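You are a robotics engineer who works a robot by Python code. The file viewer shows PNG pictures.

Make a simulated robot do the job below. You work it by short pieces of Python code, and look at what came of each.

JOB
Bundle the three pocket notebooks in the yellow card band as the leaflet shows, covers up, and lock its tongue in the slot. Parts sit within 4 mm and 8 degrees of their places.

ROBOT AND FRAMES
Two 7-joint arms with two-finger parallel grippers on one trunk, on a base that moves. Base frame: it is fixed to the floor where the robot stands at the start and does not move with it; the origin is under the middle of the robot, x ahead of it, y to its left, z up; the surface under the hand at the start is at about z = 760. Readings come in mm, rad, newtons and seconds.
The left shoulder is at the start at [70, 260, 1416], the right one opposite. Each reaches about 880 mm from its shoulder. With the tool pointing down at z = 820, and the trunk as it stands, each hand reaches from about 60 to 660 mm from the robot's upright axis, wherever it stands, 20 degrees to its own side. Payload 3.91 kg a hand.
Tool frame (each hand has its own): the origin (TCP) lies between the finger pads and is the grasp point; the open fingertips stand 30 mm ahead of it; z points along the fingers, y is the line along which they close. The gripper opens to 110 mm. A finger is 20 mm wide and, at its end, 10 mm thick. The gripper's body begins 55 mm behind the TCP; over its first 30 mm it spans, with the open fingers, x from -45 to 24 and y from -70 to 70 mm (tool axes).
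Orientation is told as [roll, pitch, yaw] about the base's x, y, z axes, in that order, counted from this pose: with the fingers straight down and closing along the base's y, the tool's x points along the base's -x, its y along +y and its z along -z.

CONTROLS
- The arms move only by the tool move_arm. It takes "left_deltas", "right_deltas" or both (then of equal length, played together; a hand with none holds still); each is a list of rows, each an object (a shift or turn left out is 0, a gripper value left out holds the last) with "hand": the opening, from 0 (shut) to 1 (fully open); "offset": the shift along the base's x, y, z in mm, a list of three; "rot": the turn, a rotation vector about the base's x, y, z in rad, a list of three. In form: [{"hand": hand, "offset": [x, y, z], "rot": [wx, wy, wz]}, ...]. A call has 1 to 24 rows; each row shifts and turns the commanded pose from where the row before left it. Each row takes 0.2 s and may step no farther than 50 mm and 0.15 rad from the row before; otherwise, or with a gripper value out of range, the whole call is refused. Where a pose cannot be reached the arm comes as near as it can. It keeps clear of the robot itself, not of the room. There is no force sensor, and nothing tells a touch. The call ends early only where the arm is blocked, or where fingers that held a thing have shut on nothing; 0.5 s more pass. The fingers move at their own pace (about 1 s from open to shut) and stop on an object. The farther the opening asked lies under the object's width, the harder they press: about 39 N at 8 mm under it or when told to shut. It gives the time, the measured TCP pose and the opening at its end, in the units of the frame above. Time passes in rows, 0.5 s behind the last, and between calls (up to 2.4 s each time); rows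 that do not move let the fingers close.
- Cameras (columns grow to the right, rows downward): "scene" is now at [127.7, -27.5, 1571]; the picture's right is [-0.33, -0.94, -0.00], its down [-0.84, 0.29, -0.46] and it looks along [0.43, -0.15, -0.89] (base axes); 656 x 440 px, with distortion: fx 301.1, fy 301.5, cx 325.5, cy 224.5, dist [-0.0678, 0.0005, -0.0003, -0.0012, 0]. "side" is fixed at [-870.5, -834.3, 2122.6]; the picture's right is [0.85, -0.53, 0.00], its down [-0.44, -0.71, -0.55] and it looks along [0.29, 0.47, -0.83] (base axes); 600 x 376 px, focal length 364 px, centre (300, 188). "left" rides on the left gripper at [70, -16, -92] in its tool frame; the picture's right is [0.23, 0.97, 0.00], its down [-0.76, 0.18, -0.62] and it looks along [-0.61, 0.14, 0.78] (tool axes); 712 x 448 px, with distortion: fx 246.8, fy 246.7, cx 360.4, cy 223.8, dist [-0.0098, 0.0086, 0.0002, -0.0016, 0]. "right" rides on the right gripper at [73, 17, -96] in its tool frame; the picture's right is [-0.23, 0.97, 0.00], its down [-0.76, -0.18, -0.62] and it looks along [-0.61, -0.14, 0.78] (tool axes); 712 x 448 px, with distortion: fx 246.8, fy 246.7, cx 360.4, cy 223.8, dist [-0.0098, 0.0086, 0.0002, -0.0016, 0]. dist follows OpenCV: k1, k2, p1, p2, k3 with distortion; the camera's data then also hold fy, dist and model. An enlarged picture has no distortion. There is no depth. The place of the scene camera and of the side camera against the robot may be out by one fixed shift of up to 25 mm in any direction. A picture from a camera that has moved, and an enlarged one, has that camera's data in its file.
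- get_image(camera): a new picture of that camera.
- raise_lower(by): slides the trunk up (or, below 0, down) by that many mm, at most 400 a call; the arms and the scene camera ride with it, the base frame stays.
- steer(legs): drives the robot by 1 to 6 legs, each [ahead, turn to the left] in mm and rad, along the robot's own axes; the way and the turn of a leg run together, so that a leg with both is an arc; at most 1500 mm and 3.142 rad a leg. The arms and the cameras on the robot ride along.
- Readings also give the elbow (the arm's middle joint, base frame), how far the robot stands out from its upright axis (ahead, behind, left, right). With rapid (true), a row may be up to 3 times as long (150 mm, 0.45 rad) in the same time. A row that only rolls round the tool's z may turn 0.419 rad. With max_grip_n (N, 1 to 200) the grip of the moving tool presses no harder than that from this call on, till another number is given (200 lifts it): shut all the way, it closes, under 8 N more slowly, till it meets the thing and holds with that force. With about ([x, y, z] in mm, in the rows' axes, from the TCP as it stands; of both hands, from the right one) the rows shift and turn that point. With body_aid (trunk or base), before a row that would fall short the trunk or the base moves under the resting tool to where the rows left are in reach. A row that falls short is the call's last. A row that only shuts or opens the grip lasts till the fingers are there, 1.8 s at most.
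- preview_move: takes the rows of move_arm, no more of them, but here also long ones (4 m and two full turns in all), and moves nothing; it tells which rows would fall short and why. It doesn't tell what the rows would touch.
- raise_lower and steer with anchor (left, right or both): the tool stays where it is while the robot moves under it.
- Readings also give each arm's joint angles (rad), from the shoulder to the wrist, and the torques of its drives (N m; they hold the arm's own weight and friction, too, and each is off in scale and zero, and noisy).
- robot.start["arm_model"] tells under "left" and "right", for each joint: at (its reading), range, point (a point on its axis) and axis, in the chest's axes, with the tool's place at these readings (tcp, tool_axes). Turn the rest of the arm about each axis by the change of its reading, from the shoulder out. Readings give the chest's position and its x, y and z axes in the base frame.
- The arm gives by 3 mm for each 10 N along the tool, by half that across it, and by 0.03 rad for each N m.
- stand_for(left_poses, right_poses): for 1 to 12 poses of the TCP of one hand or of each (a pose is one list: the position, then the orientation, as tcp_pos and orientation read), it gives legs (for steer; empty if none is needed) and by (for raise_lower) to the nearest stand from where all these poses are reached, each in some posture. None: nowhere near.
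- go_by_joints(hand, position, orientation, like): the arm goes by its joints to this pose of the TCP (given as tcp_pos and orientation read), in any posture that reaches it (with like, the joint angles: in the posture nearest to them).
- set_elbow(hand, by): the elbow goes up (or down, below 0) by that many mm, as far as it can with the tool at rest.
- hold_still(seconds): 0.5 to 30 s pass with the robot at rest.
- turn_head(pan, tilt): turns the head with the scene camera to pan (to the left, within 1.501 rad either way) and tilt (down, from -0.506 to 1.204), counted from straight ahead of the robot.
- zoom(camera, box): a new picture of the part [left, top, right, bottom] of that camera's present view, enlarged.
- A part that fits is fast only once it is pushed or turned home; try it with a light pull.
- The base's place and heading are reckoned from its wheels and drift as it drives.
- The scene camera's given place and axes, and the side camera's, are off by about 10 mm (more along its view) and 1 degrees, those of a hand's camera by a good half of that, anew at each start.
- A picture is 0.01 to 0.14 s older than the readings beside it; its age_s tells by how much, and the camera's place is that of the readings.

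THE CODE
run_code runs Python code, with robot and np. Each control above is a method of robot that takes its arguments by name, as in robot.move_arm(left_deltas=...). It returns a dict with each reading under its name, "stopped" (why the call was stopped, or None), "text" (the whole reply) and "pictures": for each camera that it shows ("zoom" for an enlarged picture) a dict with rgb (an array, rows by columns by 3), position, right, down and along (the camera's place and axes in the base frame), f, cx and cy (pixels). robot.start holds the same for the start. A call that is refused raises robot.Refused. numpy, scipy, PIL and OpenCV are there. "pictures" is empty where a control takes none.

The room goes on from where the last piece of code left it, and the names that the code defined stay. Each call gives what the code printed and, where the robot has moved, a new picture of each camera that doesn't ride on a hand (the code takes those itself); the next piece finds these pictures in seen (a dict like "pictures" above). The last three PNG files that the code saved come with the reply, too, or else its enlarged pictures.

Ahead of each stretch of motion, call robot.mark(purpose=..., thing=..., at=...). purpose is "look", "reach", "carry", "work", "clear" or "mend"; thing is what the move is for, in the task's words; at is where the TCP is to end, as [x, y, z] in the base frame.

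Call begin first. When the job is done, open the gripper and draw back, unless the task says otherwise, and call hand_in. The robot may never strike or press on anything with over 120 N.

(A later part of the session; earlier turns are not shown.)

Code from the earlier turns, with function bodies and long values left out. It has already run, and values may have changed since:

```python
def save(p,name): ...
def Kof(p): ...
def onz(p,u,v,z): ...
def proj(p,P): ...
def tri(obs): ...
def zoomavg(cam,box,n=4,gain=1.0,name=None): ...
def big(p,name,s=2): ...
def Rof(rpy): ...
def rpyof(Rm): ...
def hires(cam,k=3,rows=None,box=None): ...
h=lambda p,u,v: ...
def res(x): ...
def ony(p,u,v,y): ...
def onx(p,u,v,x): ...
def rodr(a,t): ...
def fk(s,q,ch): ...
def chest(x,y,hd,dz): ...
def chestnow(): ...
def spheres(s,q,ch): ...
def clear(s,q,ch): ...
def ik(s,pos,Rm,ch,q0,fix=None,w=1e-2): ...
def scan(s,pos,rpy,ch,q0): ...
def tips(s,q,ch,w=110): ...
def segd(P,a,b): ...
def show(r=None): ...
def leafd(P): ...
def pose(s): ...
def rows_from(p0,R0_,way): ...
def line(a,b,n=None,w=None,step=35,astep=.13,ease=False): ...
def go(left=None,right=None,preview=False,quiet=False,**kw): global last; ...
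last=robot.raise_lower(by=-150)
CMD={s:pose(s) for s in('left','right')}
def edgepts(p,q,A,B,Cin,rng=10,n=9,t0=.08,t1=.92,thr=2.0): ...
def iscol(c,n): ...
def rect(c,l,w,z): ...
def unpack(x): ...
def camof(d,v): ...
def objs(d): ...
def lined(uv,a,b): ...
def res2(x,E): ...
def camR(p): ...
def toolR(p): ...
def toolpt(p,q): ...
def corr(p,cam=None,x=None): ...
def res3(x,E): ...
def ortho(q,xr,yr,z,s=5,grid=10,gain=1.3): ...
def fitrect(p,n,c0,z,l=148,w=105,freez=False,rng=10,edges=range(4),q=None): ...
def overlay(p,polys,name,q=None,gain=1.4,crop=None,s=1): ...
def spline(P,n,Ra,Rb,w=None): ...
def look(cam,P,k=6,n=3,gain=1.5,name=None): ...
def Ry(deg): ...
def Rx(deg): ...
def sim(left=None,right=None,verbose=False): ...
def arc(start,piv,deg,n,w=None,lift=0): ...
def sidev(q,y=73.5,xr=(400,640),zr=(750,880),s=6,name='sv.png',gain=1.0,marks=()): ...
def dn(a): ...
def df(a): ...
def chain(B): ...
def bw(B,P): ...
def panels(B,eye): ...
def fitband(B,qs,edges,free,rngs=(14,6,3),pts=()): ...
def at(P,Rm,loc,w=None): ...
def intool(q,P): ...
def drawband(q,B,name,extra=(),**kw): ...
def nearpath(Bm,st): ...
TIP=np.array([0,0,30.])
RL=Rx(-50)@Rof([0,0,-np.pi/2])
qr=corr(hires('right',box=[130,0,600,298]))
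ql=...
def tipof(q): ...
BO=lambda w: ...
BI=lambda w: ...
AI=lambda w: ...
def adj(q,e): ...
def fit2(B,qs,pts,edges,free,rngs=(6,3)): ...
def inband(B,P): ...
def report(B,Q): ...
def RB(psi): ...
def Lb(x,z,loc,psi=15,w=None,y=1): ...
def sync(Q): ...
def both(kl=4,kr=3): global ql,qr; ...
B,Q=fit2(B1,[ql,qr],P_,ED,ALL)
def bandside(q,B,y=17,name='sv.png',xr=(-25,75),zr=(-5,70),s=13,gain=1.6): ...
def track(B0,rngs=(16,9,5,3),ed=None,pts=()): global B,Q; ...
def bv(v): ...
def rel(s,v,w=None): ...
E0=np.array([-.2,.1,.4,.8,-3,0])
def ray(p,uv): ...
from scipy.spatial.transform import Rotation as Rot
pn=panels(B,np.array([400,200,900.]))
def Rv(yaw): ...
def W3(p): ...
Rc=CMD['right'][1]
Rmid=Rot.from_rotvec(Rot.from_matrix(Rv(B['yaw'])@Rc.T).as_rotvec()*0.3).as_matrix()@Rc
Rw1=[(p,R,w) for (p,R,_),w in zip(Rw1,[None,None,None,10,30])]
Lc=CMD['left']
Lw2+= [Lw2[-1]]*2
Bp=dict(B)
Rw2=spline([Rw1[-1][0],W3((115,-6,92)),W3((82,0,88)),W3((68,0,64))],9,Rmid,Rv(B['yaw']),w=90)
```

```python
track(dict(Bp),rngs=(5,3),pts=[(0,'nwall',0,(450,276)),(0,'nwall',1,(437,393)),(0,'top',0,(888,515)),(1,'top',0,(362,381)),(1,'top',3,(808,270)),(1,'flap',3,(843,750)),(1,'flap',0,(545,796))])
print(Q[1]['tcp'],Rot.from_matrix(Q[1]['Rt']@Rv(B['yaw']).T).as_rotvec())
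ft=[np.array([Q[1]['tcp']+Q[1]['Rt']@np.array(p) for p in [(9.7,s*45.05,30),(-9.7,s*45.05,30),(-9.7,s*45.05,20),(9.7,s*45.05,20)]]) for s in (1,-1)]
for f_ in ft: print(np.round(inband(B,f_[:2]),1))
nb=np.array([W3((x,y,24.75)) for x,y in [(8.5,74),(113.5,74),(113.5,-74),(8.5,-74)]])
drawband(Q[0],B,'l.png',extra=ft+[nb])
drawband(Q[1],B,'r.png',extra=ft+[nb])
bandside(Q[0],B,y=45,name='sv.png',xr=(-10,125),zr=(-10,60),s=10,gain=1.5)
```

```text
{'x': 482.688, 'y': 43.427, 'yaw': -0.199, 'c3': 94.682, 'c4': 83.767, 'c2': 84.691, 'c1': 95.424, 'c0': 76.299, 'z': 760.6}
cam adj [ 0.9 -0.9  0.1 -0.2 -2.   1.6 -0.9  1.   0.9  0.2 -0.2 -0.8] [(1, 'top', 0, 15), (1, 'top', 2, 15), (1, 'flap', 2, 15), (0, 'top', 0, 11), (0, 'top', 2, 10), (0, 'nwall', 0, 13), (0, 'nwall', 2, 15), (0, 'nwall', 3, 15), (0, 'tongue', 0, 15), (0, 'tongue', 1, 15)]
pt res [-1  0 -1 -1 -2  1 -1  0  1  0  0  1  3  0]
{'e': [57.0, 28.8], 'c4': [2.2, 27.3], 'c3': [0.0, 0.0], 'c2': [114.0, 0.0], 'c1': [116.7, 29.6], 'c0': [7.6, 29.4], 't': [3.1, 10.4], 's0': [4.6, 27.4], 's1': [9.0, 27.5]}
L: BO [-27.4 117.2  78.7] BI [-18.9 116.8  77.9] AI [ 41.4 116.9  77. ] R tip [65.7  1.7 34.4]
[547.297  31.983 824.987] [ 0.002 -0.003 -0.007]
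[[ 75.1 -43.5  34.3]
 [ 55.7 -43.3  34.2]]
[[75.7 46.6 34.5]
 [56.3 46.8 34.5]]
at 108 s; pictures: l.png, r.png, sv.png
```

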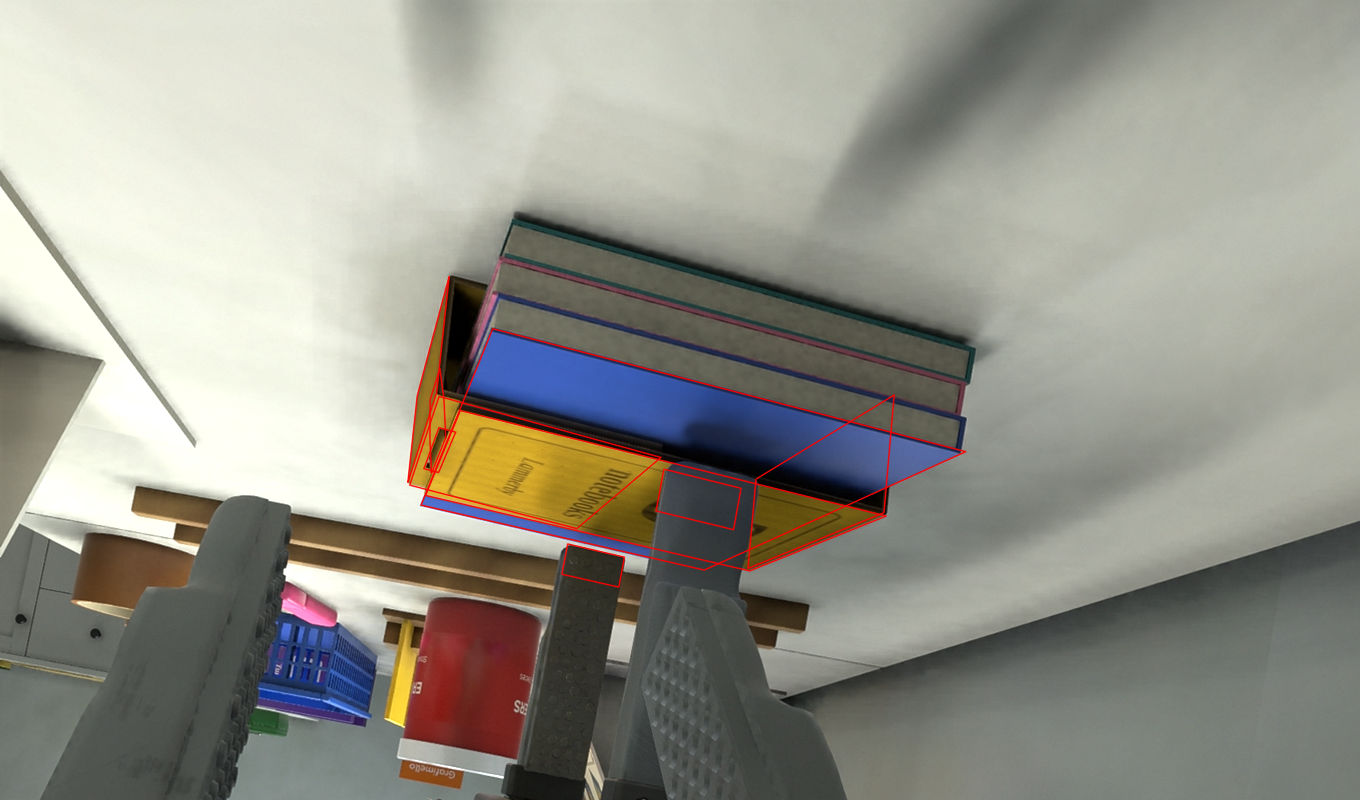

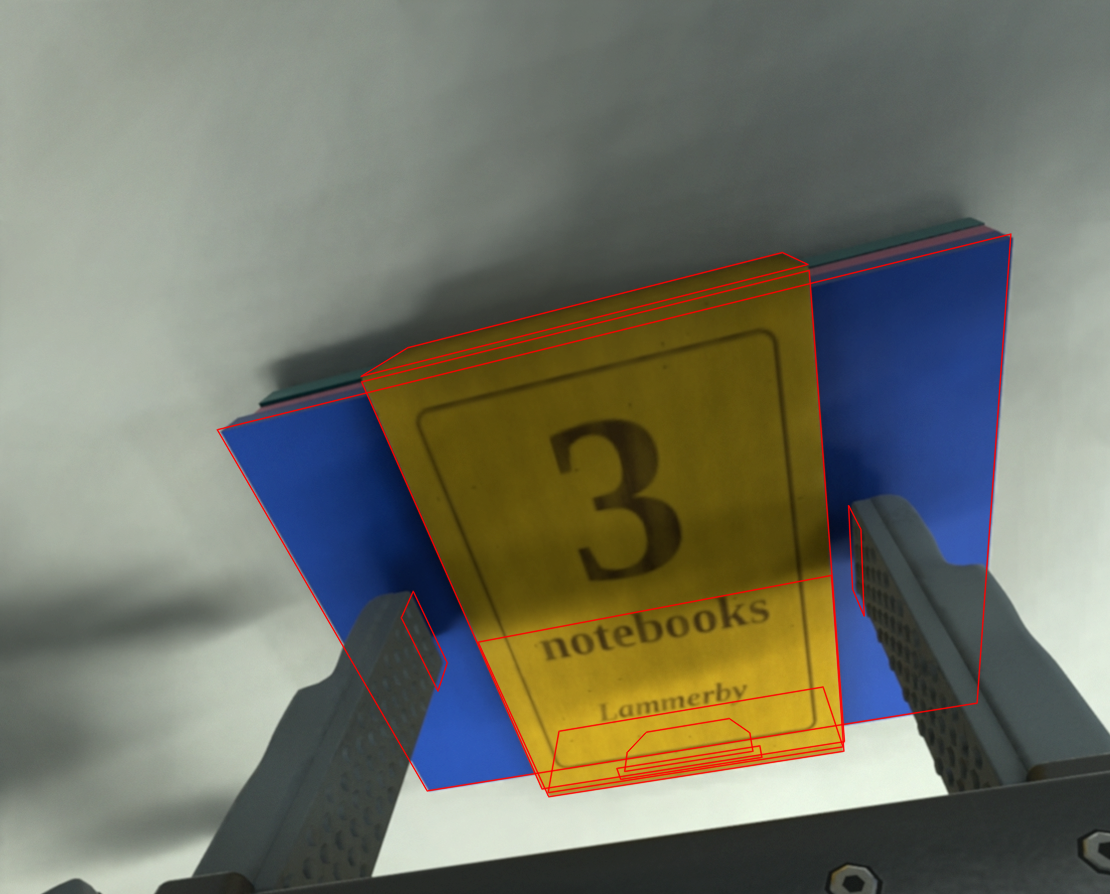

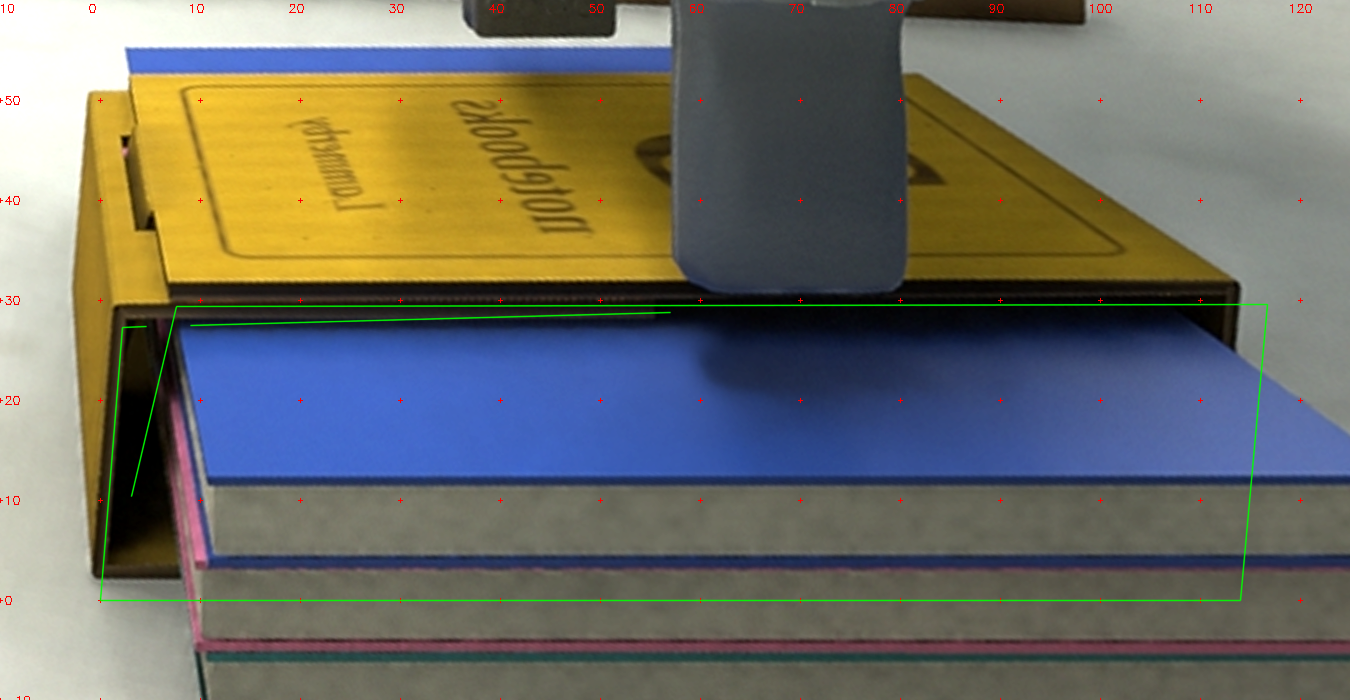

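```python
sync(Q); Bp=dict(B)
R_=Rv(B['yaw'])
Rw=[(W3((67,0.8,61.5)),R_,None),(W3((68.2,0.1,58.2)),R_,None),(W3((68.5,0,56.6)),R_,None),(W3((68.5,0,56.6)),R_,0)]
robot.mark(purpose='reach',thing='top panel of the yellow card band, for a light pull',at=[float(v) for v in Rw[-1][0]])
go(right=Rw,max_grip_n=6)
print({k:v for k,v in last.items() if k not in('pictures','text')}.keys())
both()
bandside(adj(ql,E0),Bp,y=40,name='sv.png',xr=(-10,125),zr=(-25,60),s=10,gain=1.5)
drawband(qr,Bp,'r.png')
```

```text
right err [ 0.467 -0.67   0.7  ] [ 0.002 -0.001  0.005]
stopped: None t 110.4
left [519.6, 172.5, 864.7] [-0.028, -0.869, -1.749] w 60.3 q [1.251, 0.771, -1.88, 1.744, -0.511, 0.358, 0.754] elb [423.0, 525.6, 1162.5] tq [17.96, 1.56, 8.61, 2.98, 1.19, 0.68, 0.09] clr 111
right [550.3, 29.2, 817.9] [-0.002, 0.001, 2.947] w 79.2 q [1.477, -0.126, -2.161, 1.408, -0.986, -0.003, 0.185] elb [518.1, -162.5, 1213.9] tq [22.41, -1.0, 6.09, -0.27, 0.11, -0.12, -0.1] clr 148
[79.0, 20.8, 0.001] [80.0, 23.8, 1264.5]
dict_keys(['stopped', 'time_s', 'left_tcp_pos', 'left_orientation', 'left_gripper_width', 'left_joint angles', 'left_joint torques', 'left_elbow', 'right_tcp_pos', 'right_orientation', 'right_gripper_width', 'right_joint angles', 'right_joint torques', 'right_elbow', "right joints allow a turn about the tool's z of", 'trunk travel left (down, up)', 'robot x, y, heading', 'stands out', 'chest position', 'chest axes', 'head pan, tilt'])
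at 110 s; pictures: scene, side, sv.png, r.png
```

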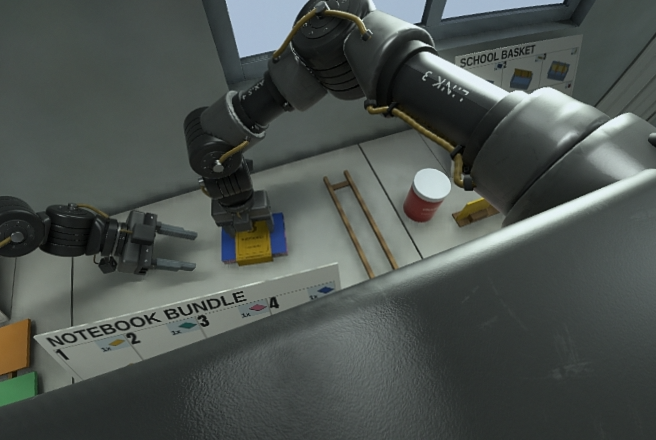

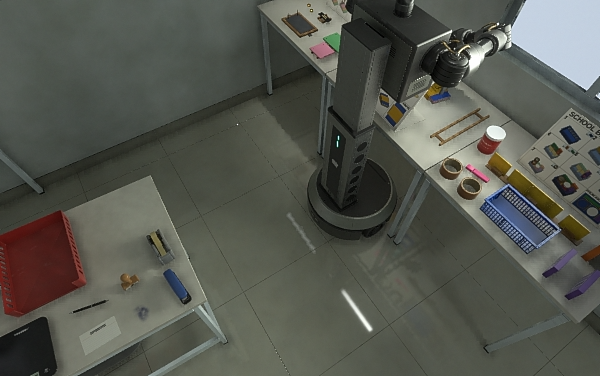

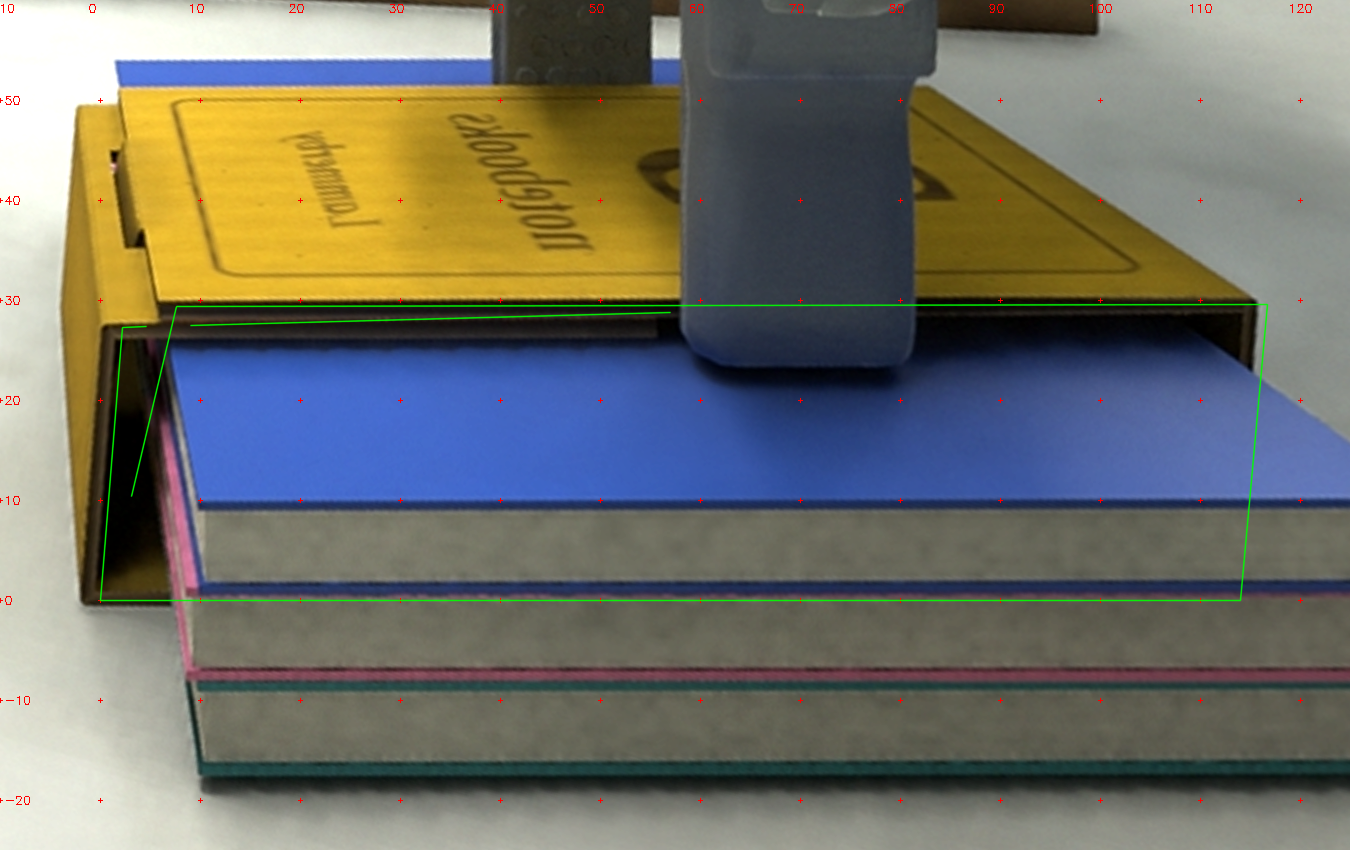

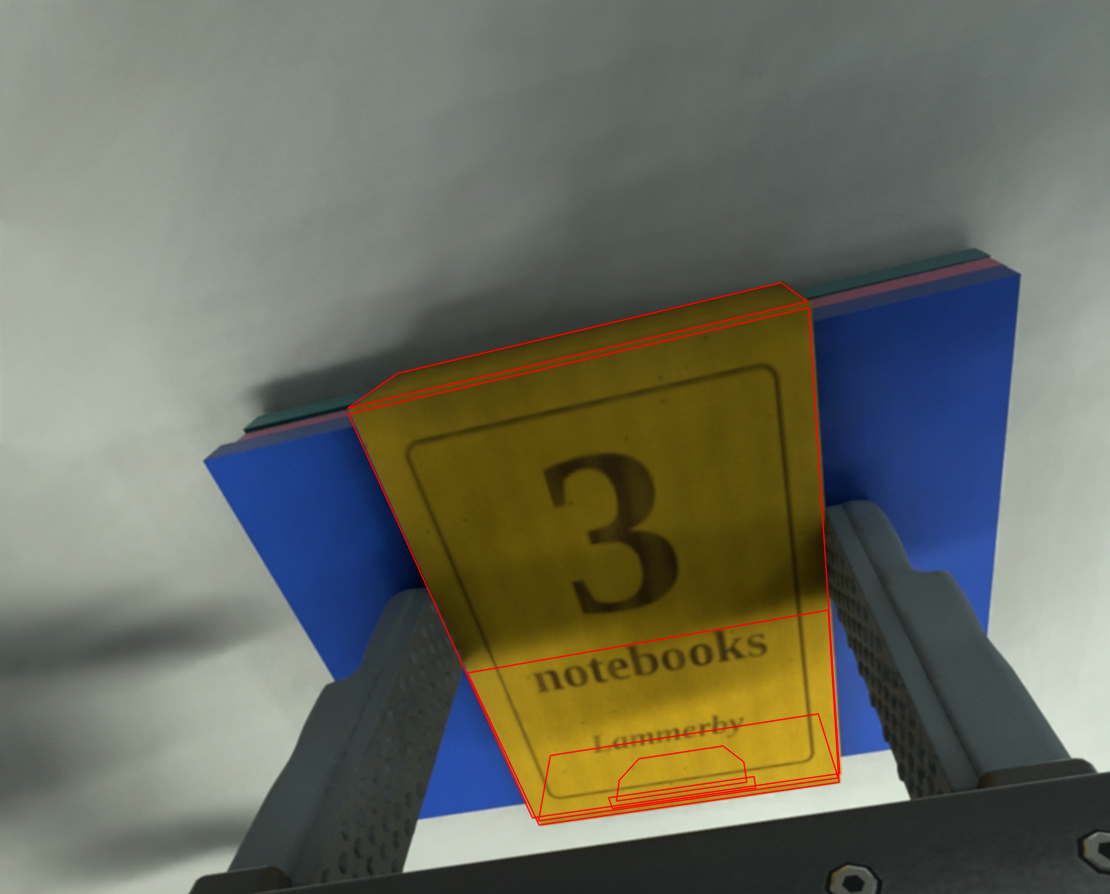

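```python
G0=(CMD['right'][0].copy(),CMD['right'][1].copy())
Rw=[rel('right',(0,0,z)) for z in (1.5,4,6)]
robot.mark(purpose='work',thing='tongue of the yellow card band, light pull',at=[float(v) for v in Rw[-1][0]])
go(right=Rw)
both()
bandside(adj(ql,E0),Bp,y=40,name='sv.png',xr=(-10,125),zr=(-25,60),s=10,gain=1.5)
drawband(qr,Bp,'r.png')
look('scene',[550,25,800],name='z3.png')
```

```text
right err [ 1.167 -0.07  -0.9  ] [0.002 0.004 0.002]
stopped: None t 111.3
left [519.8, 172.5, 864.7] [-0.028, -0.869, -1.749] w 60.3 q [1.251, 0.771, -1.88, 1.744, -0.511, 0.358, 0.754] elb [423.0, 525.6, 1162.5] tq [17.19, 0.2, 8.99, 3.08, 1.11, 0.6, 0.11] clr 111
right [551.0, 29.8, 822.3] [-0.001, -0.004, 2.944] w 79.2 q [1.489, -0.122, -2.152, 1.419, -0.993, 0.003, 0.188] elb [519.3, -165.3, 1213.6] tq [22.64, -0.32, 6.47, 0.08, 0.26, -0.14, -0.07] clr 148
[79.0, 20.8, 0.001] [80.1, 23.8, 1264.5]
at 111 s; pictures: scene, side, sv.png, r.png, z3.png
```

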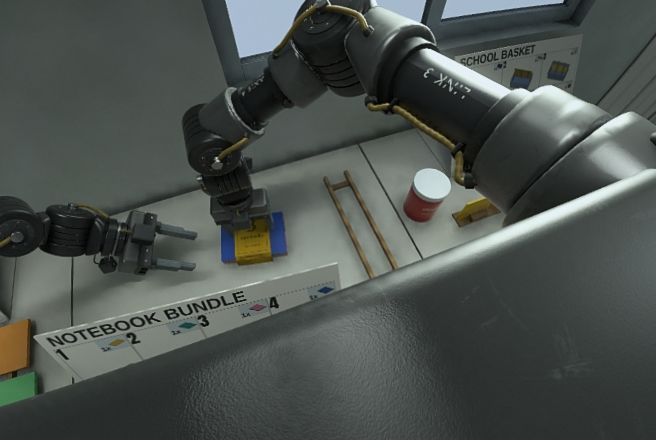

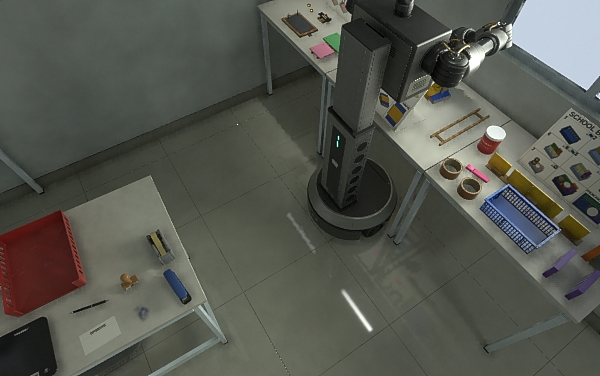

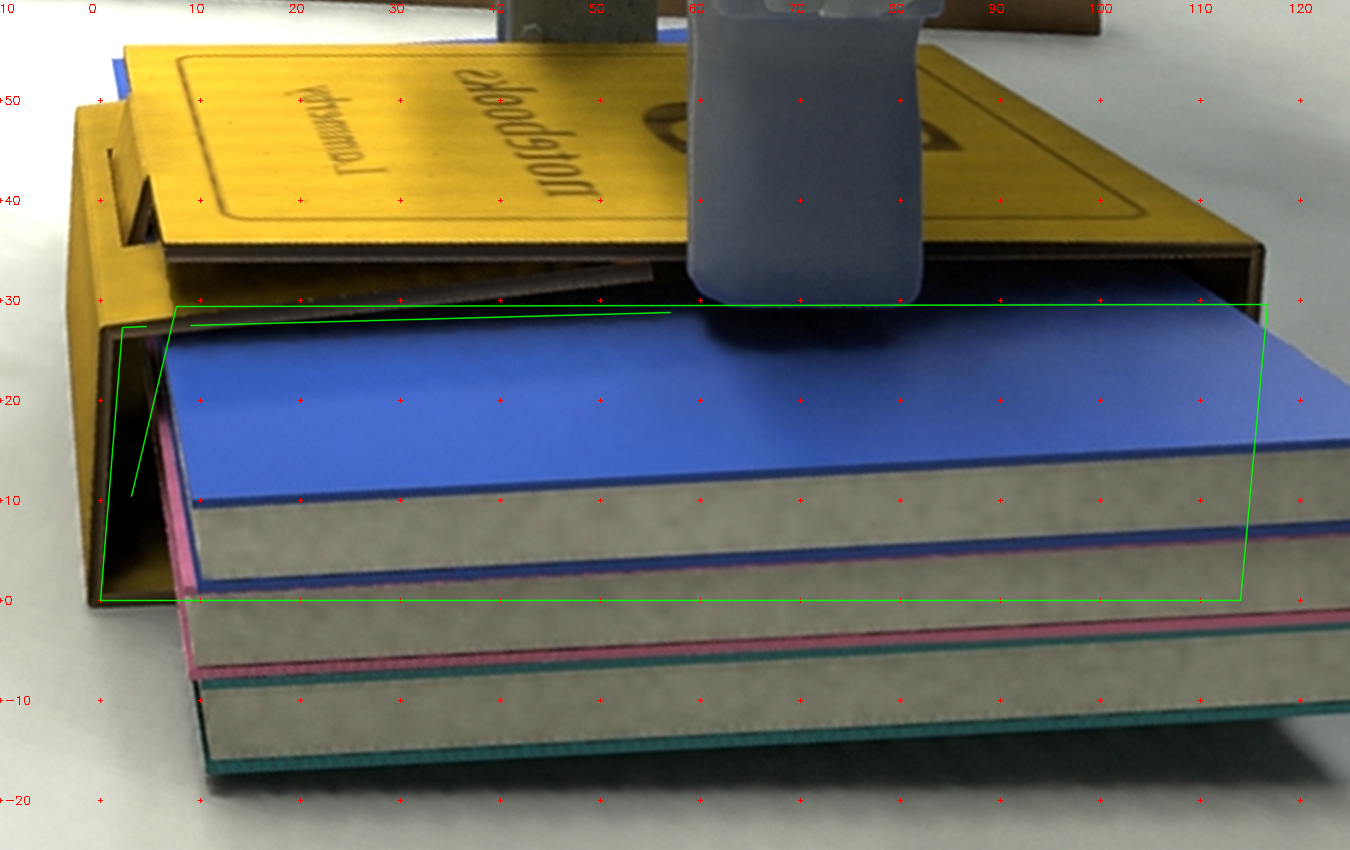

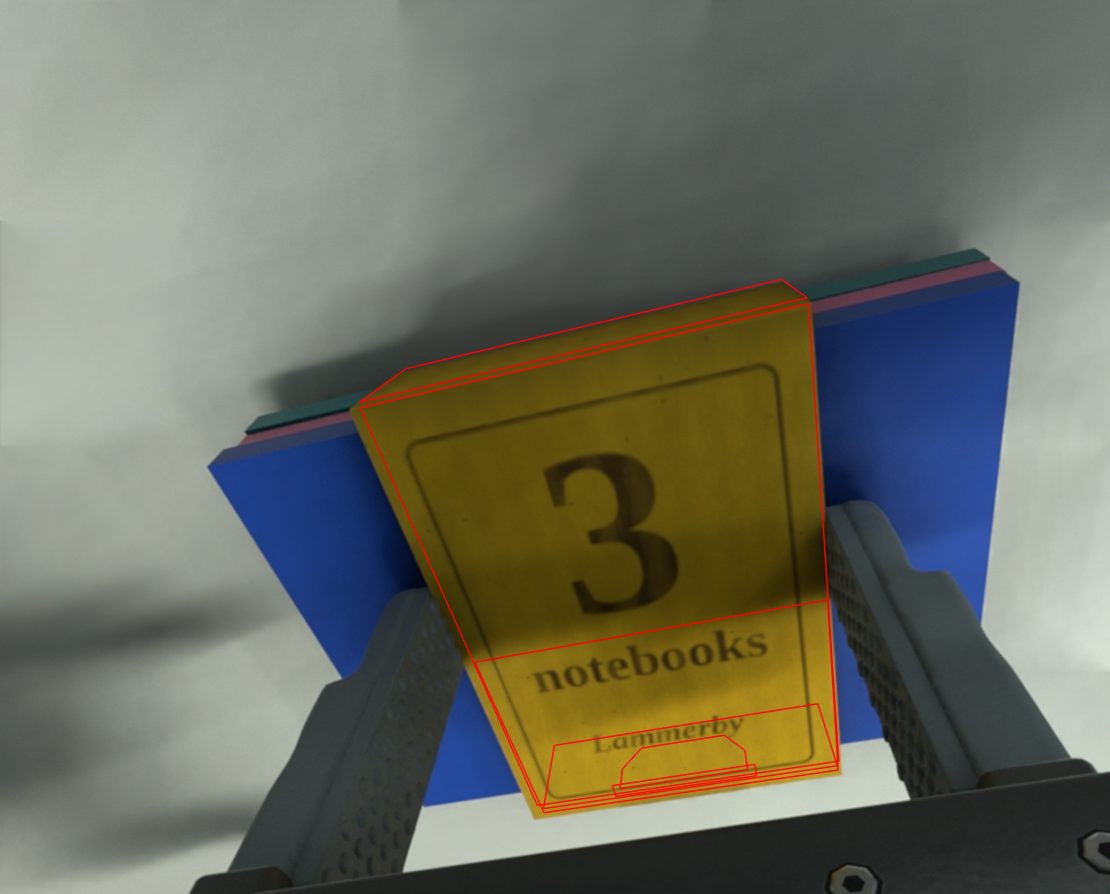

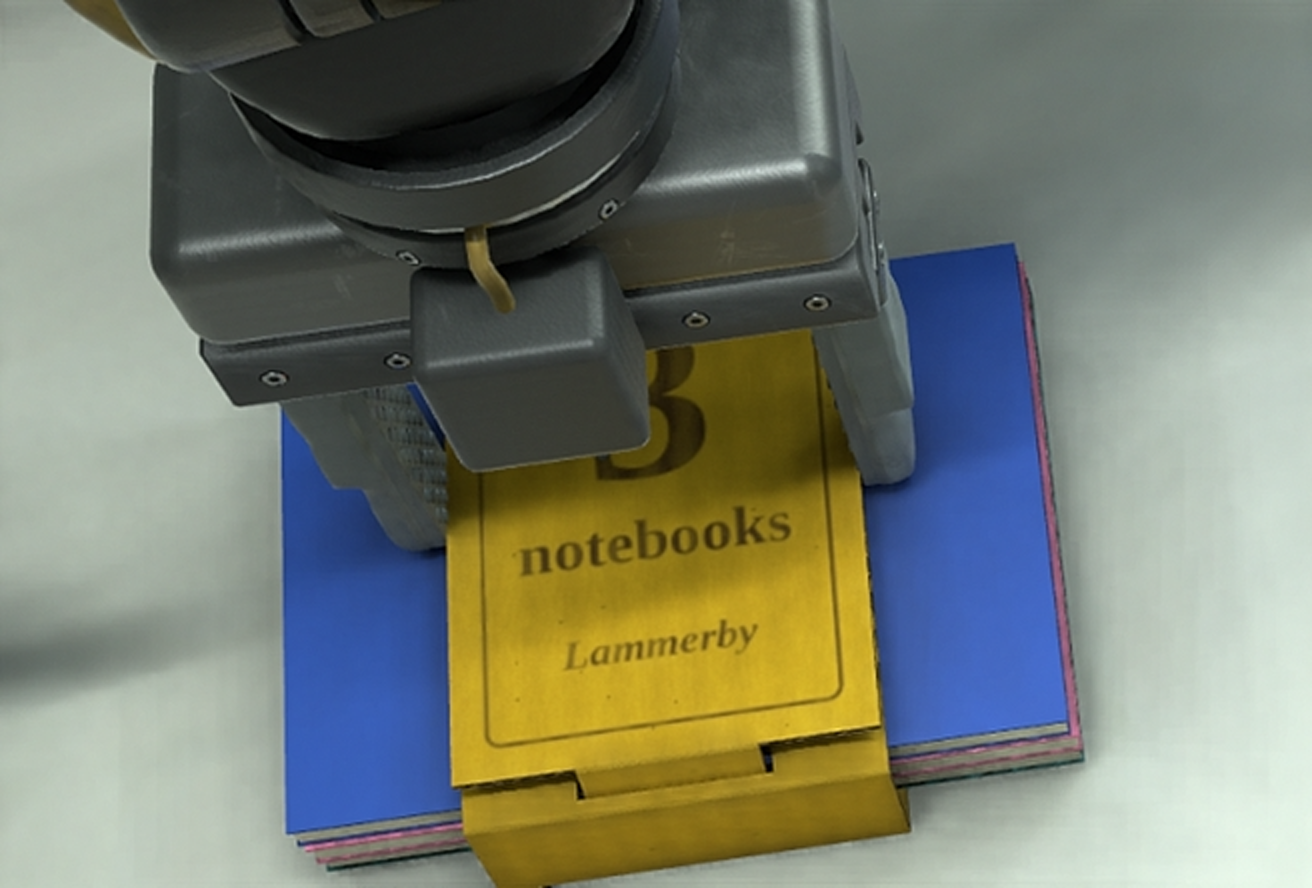

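```python
import io,contextlib
from scipy.spatial import cKDTree
def boxpts(x,y,z,s=6):
    ax=[np.linspace(a,b,max(2,int((b-a)/s)+1)) for a,b in (x,y,z)]
    G=np.array(np.meshgrid(*ax,indexing='ij')).reshape(3,-1).T
    m=np.zeros(len(G),bool)
    for i,(a,b) in enumerate((x,y,z)): m|=(G[:,i]==a)|(G[:,i]==b)
    return G[m]
def handpts(w,side):
    P=[boxpts((-26,26),(-70,70),(-120,-55)),boxpts((-55,-24),(-21,21),(-100,-55)),boxpts((-45,45),(-45,45),(-230,-120),9)]
    cy=-16 if side=='left' else 17
    P.append(boxpts((48,96),(cy-22,cy+22),(-120,-72)))
    for s in (1,-1):
        a,b=sorted((s*w/2,s*(w/2+17))); P.append(boxpts((-11,11),(a,b),(-55,5)))
    return np.vstack(P)
pr,Rr=CMD['right']
TR=cKDTree(handpts(88,'right')@Rr.T+pr-np.array([0,0,3]))
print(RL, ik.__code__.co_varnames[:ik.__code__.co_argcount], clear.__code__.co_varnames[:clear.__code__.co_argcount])
def Lpose(x,y,z,yaw,psi,dp,w):
    Rm=rodr(np.array([0,0,1.]),B['yaw']+np.radians(yaw))@Ry(psi)@Rx(dp)@RL
    return (W3((x,y,z))-Rm@AI(w),Rm,w)
def simq(L,R=None):
    s=io.StringIO()
    with contextlib.redirect_stdout(s): r=sim(L,R)
    return s.getvalue().strip()
for yaw,psi,dp,w in [(0,0,0,60),(0,0,0,90),(10,0,0,60),(10,-5,0,80),(15,-5,0,60),(20,-10,0,60),(20,-10,0,40),(10,0,-8,60),(10,0,8,60),(25,-15,0,60),(20,-15,0,80)]:
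    wp=Lpose(14,28,39,yaw,psi,dp,w)
    H_=handpts(w,'left')@wp[1].T+wp[0]
    d=TR.query(H_)[0].min()
    print((yaw,psi,dp,w),np.round(wp[0]),np.round(wp[1][:,2],2),'dR',round(d),'zmin',round(H_[:,2].min()),'xmin',round(H_[:,0].min()),simq(line(CMD['left'],wp[:2],n=8)))
```

```text
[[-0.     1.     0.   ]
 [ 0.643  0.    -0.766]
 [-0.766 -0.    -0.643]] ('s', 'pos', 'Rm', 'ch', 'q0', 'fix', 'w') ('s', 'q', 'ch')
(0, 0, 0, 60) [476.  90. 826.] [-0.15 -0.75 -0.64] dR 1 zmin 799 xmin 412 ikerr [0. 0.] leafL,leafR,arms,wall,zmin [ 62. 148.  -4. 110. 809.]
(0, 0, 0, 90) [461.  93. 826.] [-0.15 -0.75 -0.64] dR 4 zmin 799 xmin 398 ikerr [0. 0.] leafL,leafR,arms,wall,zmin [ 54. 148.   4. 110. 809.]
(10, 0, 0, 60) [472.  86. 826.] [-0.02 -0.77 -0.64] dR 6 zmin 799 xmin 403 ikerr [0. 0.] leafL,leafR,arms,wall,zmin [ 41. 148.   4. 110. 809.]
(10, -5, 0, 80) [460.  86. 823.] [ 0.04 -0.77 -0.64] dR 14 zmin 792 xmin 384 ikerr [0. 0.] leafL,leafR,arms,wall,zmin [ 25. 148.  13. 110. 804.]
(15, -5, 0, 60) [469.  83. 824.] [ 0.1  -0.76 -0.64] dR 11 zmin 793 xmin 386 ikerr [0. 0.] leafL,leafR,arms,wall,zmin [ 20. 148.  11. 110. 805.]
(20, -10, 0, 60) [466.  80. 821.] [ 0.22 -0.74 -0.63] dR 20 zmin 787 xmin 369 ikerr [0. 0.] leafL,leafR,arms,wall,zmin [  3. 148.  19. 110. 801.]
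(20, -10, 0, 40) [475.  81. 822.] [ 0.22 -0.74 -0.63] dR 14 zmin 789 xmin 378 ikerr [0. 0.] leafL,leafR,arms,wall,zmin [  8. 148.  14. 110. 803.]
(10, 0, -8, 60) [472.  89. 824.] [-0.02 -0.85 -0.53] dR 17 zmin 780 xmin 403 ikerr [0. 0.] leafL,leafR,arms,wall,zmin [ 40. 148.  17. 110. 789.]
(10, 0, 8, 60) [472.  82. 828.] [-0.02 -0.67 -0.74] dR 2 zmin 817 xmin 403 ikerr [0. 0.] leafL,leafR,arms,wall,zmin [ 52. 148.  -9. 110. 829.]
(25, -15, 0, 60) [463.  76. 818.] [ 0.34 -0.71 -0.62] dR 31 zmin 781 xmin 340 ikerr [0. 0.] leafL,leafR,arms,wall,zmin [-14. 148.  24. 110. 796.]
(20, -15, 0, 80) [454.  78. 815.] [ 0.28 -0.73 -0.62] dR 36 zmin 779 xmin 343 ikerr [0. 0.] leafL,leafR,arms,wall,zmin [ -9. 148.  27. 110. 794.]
at 111 s; pictures: none, as the robot has not moved
```

```python
for yaw,psi,dp,w in [(0,0,-8,60),(5,0,-8,60),(8,0,-8,60),(10,0,-6,60),(5,0,-8,80),(8,-2,-7,60),(8,-2,-7,75),(5,-2,-7,90),(10,5,-8,60)]:
  for z in (39,27):
    wp=Lpose(12,32,z,yaw,psi,dp,w)
    H_=handpts(w,'left')@wp[1].T+wp[0]
    d=TR.query(H_)[0].min()
    print((yaw,psi,dp,w,z),np.round(wp[0]),'dR',round(d),'zmin',round(H_[:,2].min()),'xmin',round(H_[:,0].min()),simq(line(CMD['left'],wp[:2],n=8)))
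bandside(adj(ql,E0),Bp,y=17,name='sv.png',xr=(-15,45),zr=(0,45),s=22,gain=2.5)
```

```text
(0, 0, -8, 60, 39) [475.  98. 824.] dR 15 zmin 780 xmin 413 ikerr [0. 0.] leafL,leafR,arms,wall,zmin [ 60. 148.  14. 110. 789.]
(0, 0, -8, 60, 27) [475.  98. 812.] dR 20 zmin 768 xmin 413 ikerr [0. 0.] leafL,leafR,arms,wall,zmin [ 59. 148.  19. 110. 777.]
(5, 0, -8, 60, 39) [473.  96. 824.] dR 18 zmin 780 xmin 407 ikerr [0. 0.] leafL,leafR,arms,wall,zmin [ 50. 148.  18. 110. 789.]
(5, 0, -8, 60, 27) [473.  96. 812.] dR 22 zmin 768 xmin 407 ikerr [0. 0.] leafL,leafR,arms,wall,zmin [ 50. 148.  22. 110. 777.]
(8, 0, -8, 60, 39) [472.  94. 824.] dR 20 zmin 780 xmin 404 ikerr [0. 0.] leafL,leafR,arms,wall,zmin [ 44. 148.  20. 110. 789.]
(8, 0, -8, 60, 27) [472.  94. 812.] dR 23 zmin 768 xmin 404 ikerr [0. 0.] leafL,leafR,arms,wall,zmin [ 45. 148.  25. 110. 777.]
(10, 0, -6, 60, 39) [471.  93. 824.] dR 19 zmin 785 xmin 402 ikerr [0. 0.] leafL,leafR,arms,wall,zmin [ 39. 148.  18. 110. 794.]
(10, 0, -6, 60, 27) [471.  93. 812.] dR 21 zmin 773 xmin 402 ikerr [0. 0.] leafL,leafR,arms,wall,zmin [ 41. 148.  23. 110. 782.]
(5, 0, -8, 80, 39) [463.  97. 824.] dR 18 zmin 780 xmin 397 ikerr [0. 0.] leafL,leafR,arms,wall,zmin [ 45. 148.  22. 110. 789.]
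(5, 0, -8, 80, 27) [463.  97. 812.] dR 22 zmin 768 xmin 397 ikerr [0. 0.] leafL,leafR,arms,wall,zmin [ 46. 148.  27. 110. 777.]
(8, -2, -7, 60, 39) [471.  94. 823.] dR 19 zmin 780 xmin 401 ikerr [0. 0.] leafL,leafR,arms,wall,zmin [ 41. 148.  19. 110. 790.]
(8, -2, -7, 60, 27) [471.  94. 811.] dR 21 zmin 768 xmin 401 ikerr [0. 0.] leafL,leafR,arms,wall,zmin [ 43. 148.  24. 110. 778.]
(8, -2, -7, 75, 39) [464.  95. 823.] dR 19 zmin 780 xmin 394 ikerr [0. 0.] leafL,leafR,arms,wall,zmin [ 37. 148.  23. 110. 789.]
(8, -2, -7, 75, 27) [464.  95. 811.] dR 22 zmin 768 xmin 394 ikerr [0. 0.] leafL,leafR,arms,wall,zmin [ 39. 148.  27. 110. 777.]
(5, -2, -7, 90, 39) [457.  97. 822.] dR 20 zmin 780 xmin 390 ikerr [0. 0.] leafL,leafR,arms,wall,zmin [ 39. 148.  25. 110. 789.]
(5, -2, -7, 90, 27) [457.  97. 810.] dR 23 zmin 768 xmin 390 ikerr [0. 0.] leafL,leafR,arms,wall,zmin [ 41. 148.  29. 110. 777.]
(10, 5, -8, 60, 39) [474.  93. 826.] dR 21 zmin 783 xmin 406 ikerr [0. 0.] leafL,leafR,arms,wall,zmin [ 47. 148.  20. 110. 793.]
(10, 5, -8, 60, 27) [474.  93. 814.] dR 26 zmin 771 xmin 406 ikerr [0. 0.] leafL,leafR,arms,wall,zmin [ 47. 148.  24. 110. 781.]
at 111 s; pictures: sv.png
```

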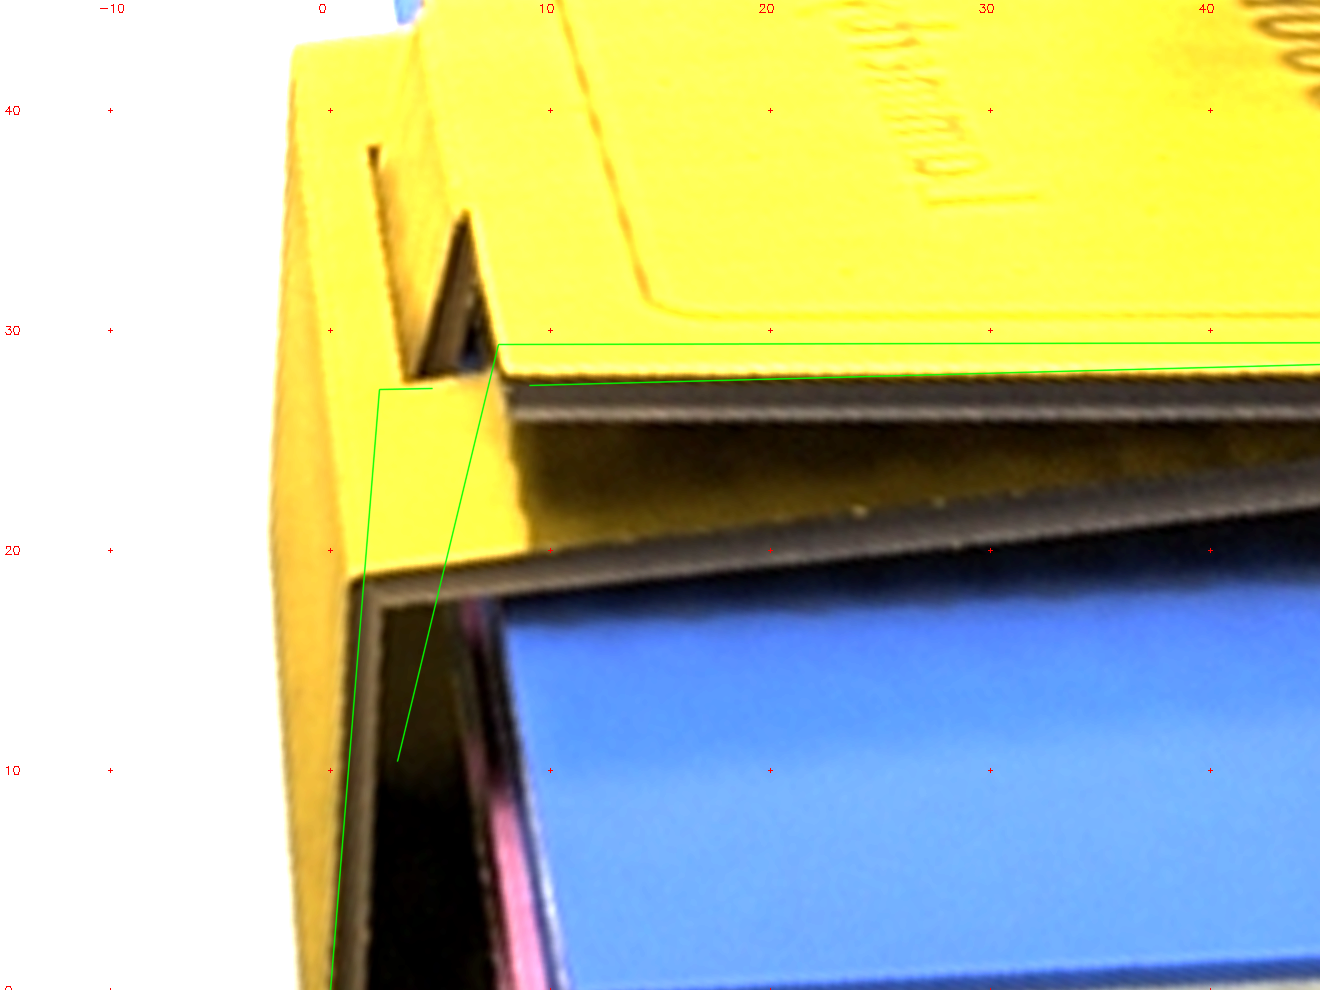

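```python
LG=Lpose(13,30,39.5,12,5,-6,60)
Lc=CMD['left']
Lw=spline([Lc[0],LG[0]+np.array([12,30,22]),LG[0]+np.array([1,3,7]),LG[0]],8,Lc[1],LG[1])
pr,Rr=CMD['right']; loc=np.array([0,0,27.])
P0=pr+Rr@loc
Rw=[]
for f_ in [0.15,0.4,0.7,0.9,1,1,1,1]:
    Rm=rodr(np.array(bv((0,1,0))),0.05*f_)@Rr
    Rw.append((P0-np.array([0,0,3.8*f_])+np.array(bv((-0.8*f_,0,0)))-Rm@loc,Rm,None))
sim(Lw,Rw)
print(go(left=Lw,right=Rw,preview=True))
```

```text
ikerr [0. 0.] leafL,leafR,arms,wall,zmin [ 43. 148.  14. 107. 798.]
every row is in reach
at 111 s; pictures: scene, side
```

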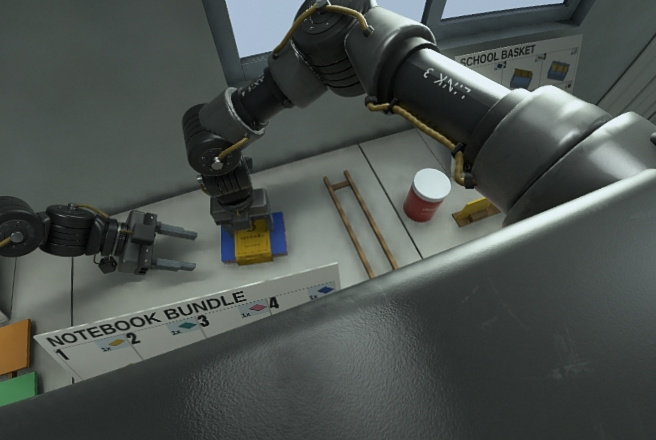

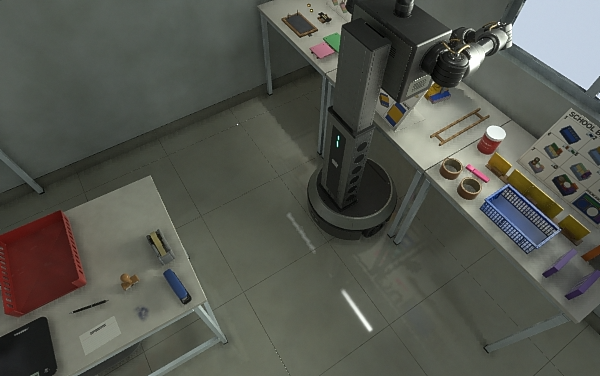

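```python
Lw=spline([Lc[0],LG[0]+np.array([14,48,16]),LG[0]+np.array([2,14,4]),LG[0]],8,Lc[1],LG[1])
for a,b in zip(Lw,Rw):
    T_=cKDTree(handpts(80,'right')@b[1].T+b[0]); print(round(T_.query(handpts(60,'left')@a[1].T+a[0])[0].min()),np.round(inband(B,a[0]+a[1]@AI(60)),1),end=' ')
sim(Lw,Rw)
robot.mark(purpose='mend',thing='tongue of the yellow card band',at=[float(v) for v in Lw[-1][0]])
go(left=Lw,right=Rw)
both()
bandside(adj(ql,E0),Bp,y=40,name='sv.png',xr=(-10,125),zr=(-20,60),s=10,gain=1.8)
drawband(adj(ql,E0),Bp,'l.png')
look('scene',[530,45,810],name='z3.png')
```

```text
51 [[ 37.2 113.   74.1]] 45 [[ 30.3 104.7  69. ]] 39 [[22.6 92.6 62.4]] 36 [[16.5 78.  55.6]] 32 [[13.  61.7 49.4]] 29 [[11.9 46.5 44.6]] 22 [[12.3 35.6 41.2]] 18 [[13.  30.  39.5]] ikerr [0. 0.] leafL,leafR,arms,wall,zmin [ 43. 148.  16. 107. 798.]
left err [-0.148  0.877 -1.238] [-0.004  0.004 -0.005]
right err [ 1.128 -0.761  0.334] [0.003 0.    0.004]
stopped: None t 113.4
left [473.3, 90.3, 826.2] [-0.164, -0.975, -1.43] w 60.3 q [1.004, 0.689, -1.817, 1.824, -0.286, 0.093, 0.894] elb [410.8, 498.9, 1094.5] tq [16.31, 2.2, 8.18, 4.39, 1.44, 0.75, 0.16] clr 43
right [551.5, 29.0, 819.7] [-0.003, -0.051, 2.947] w 79.2 q [1.485, -0.126, -2.173, 1.379, -0.965, 0.072, 0.159] elb [517.7, -163.8, 1218.4] tq [22.1, -0.3, 6.05, 0.71, 0.24, -0.12, -0.05] clr 158
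[79.0, 20.8, 0.001] [80.0, 23.9, 1265.8]
at 113 s; pictures: scene, side, sv.png, l.png, z3.png
```

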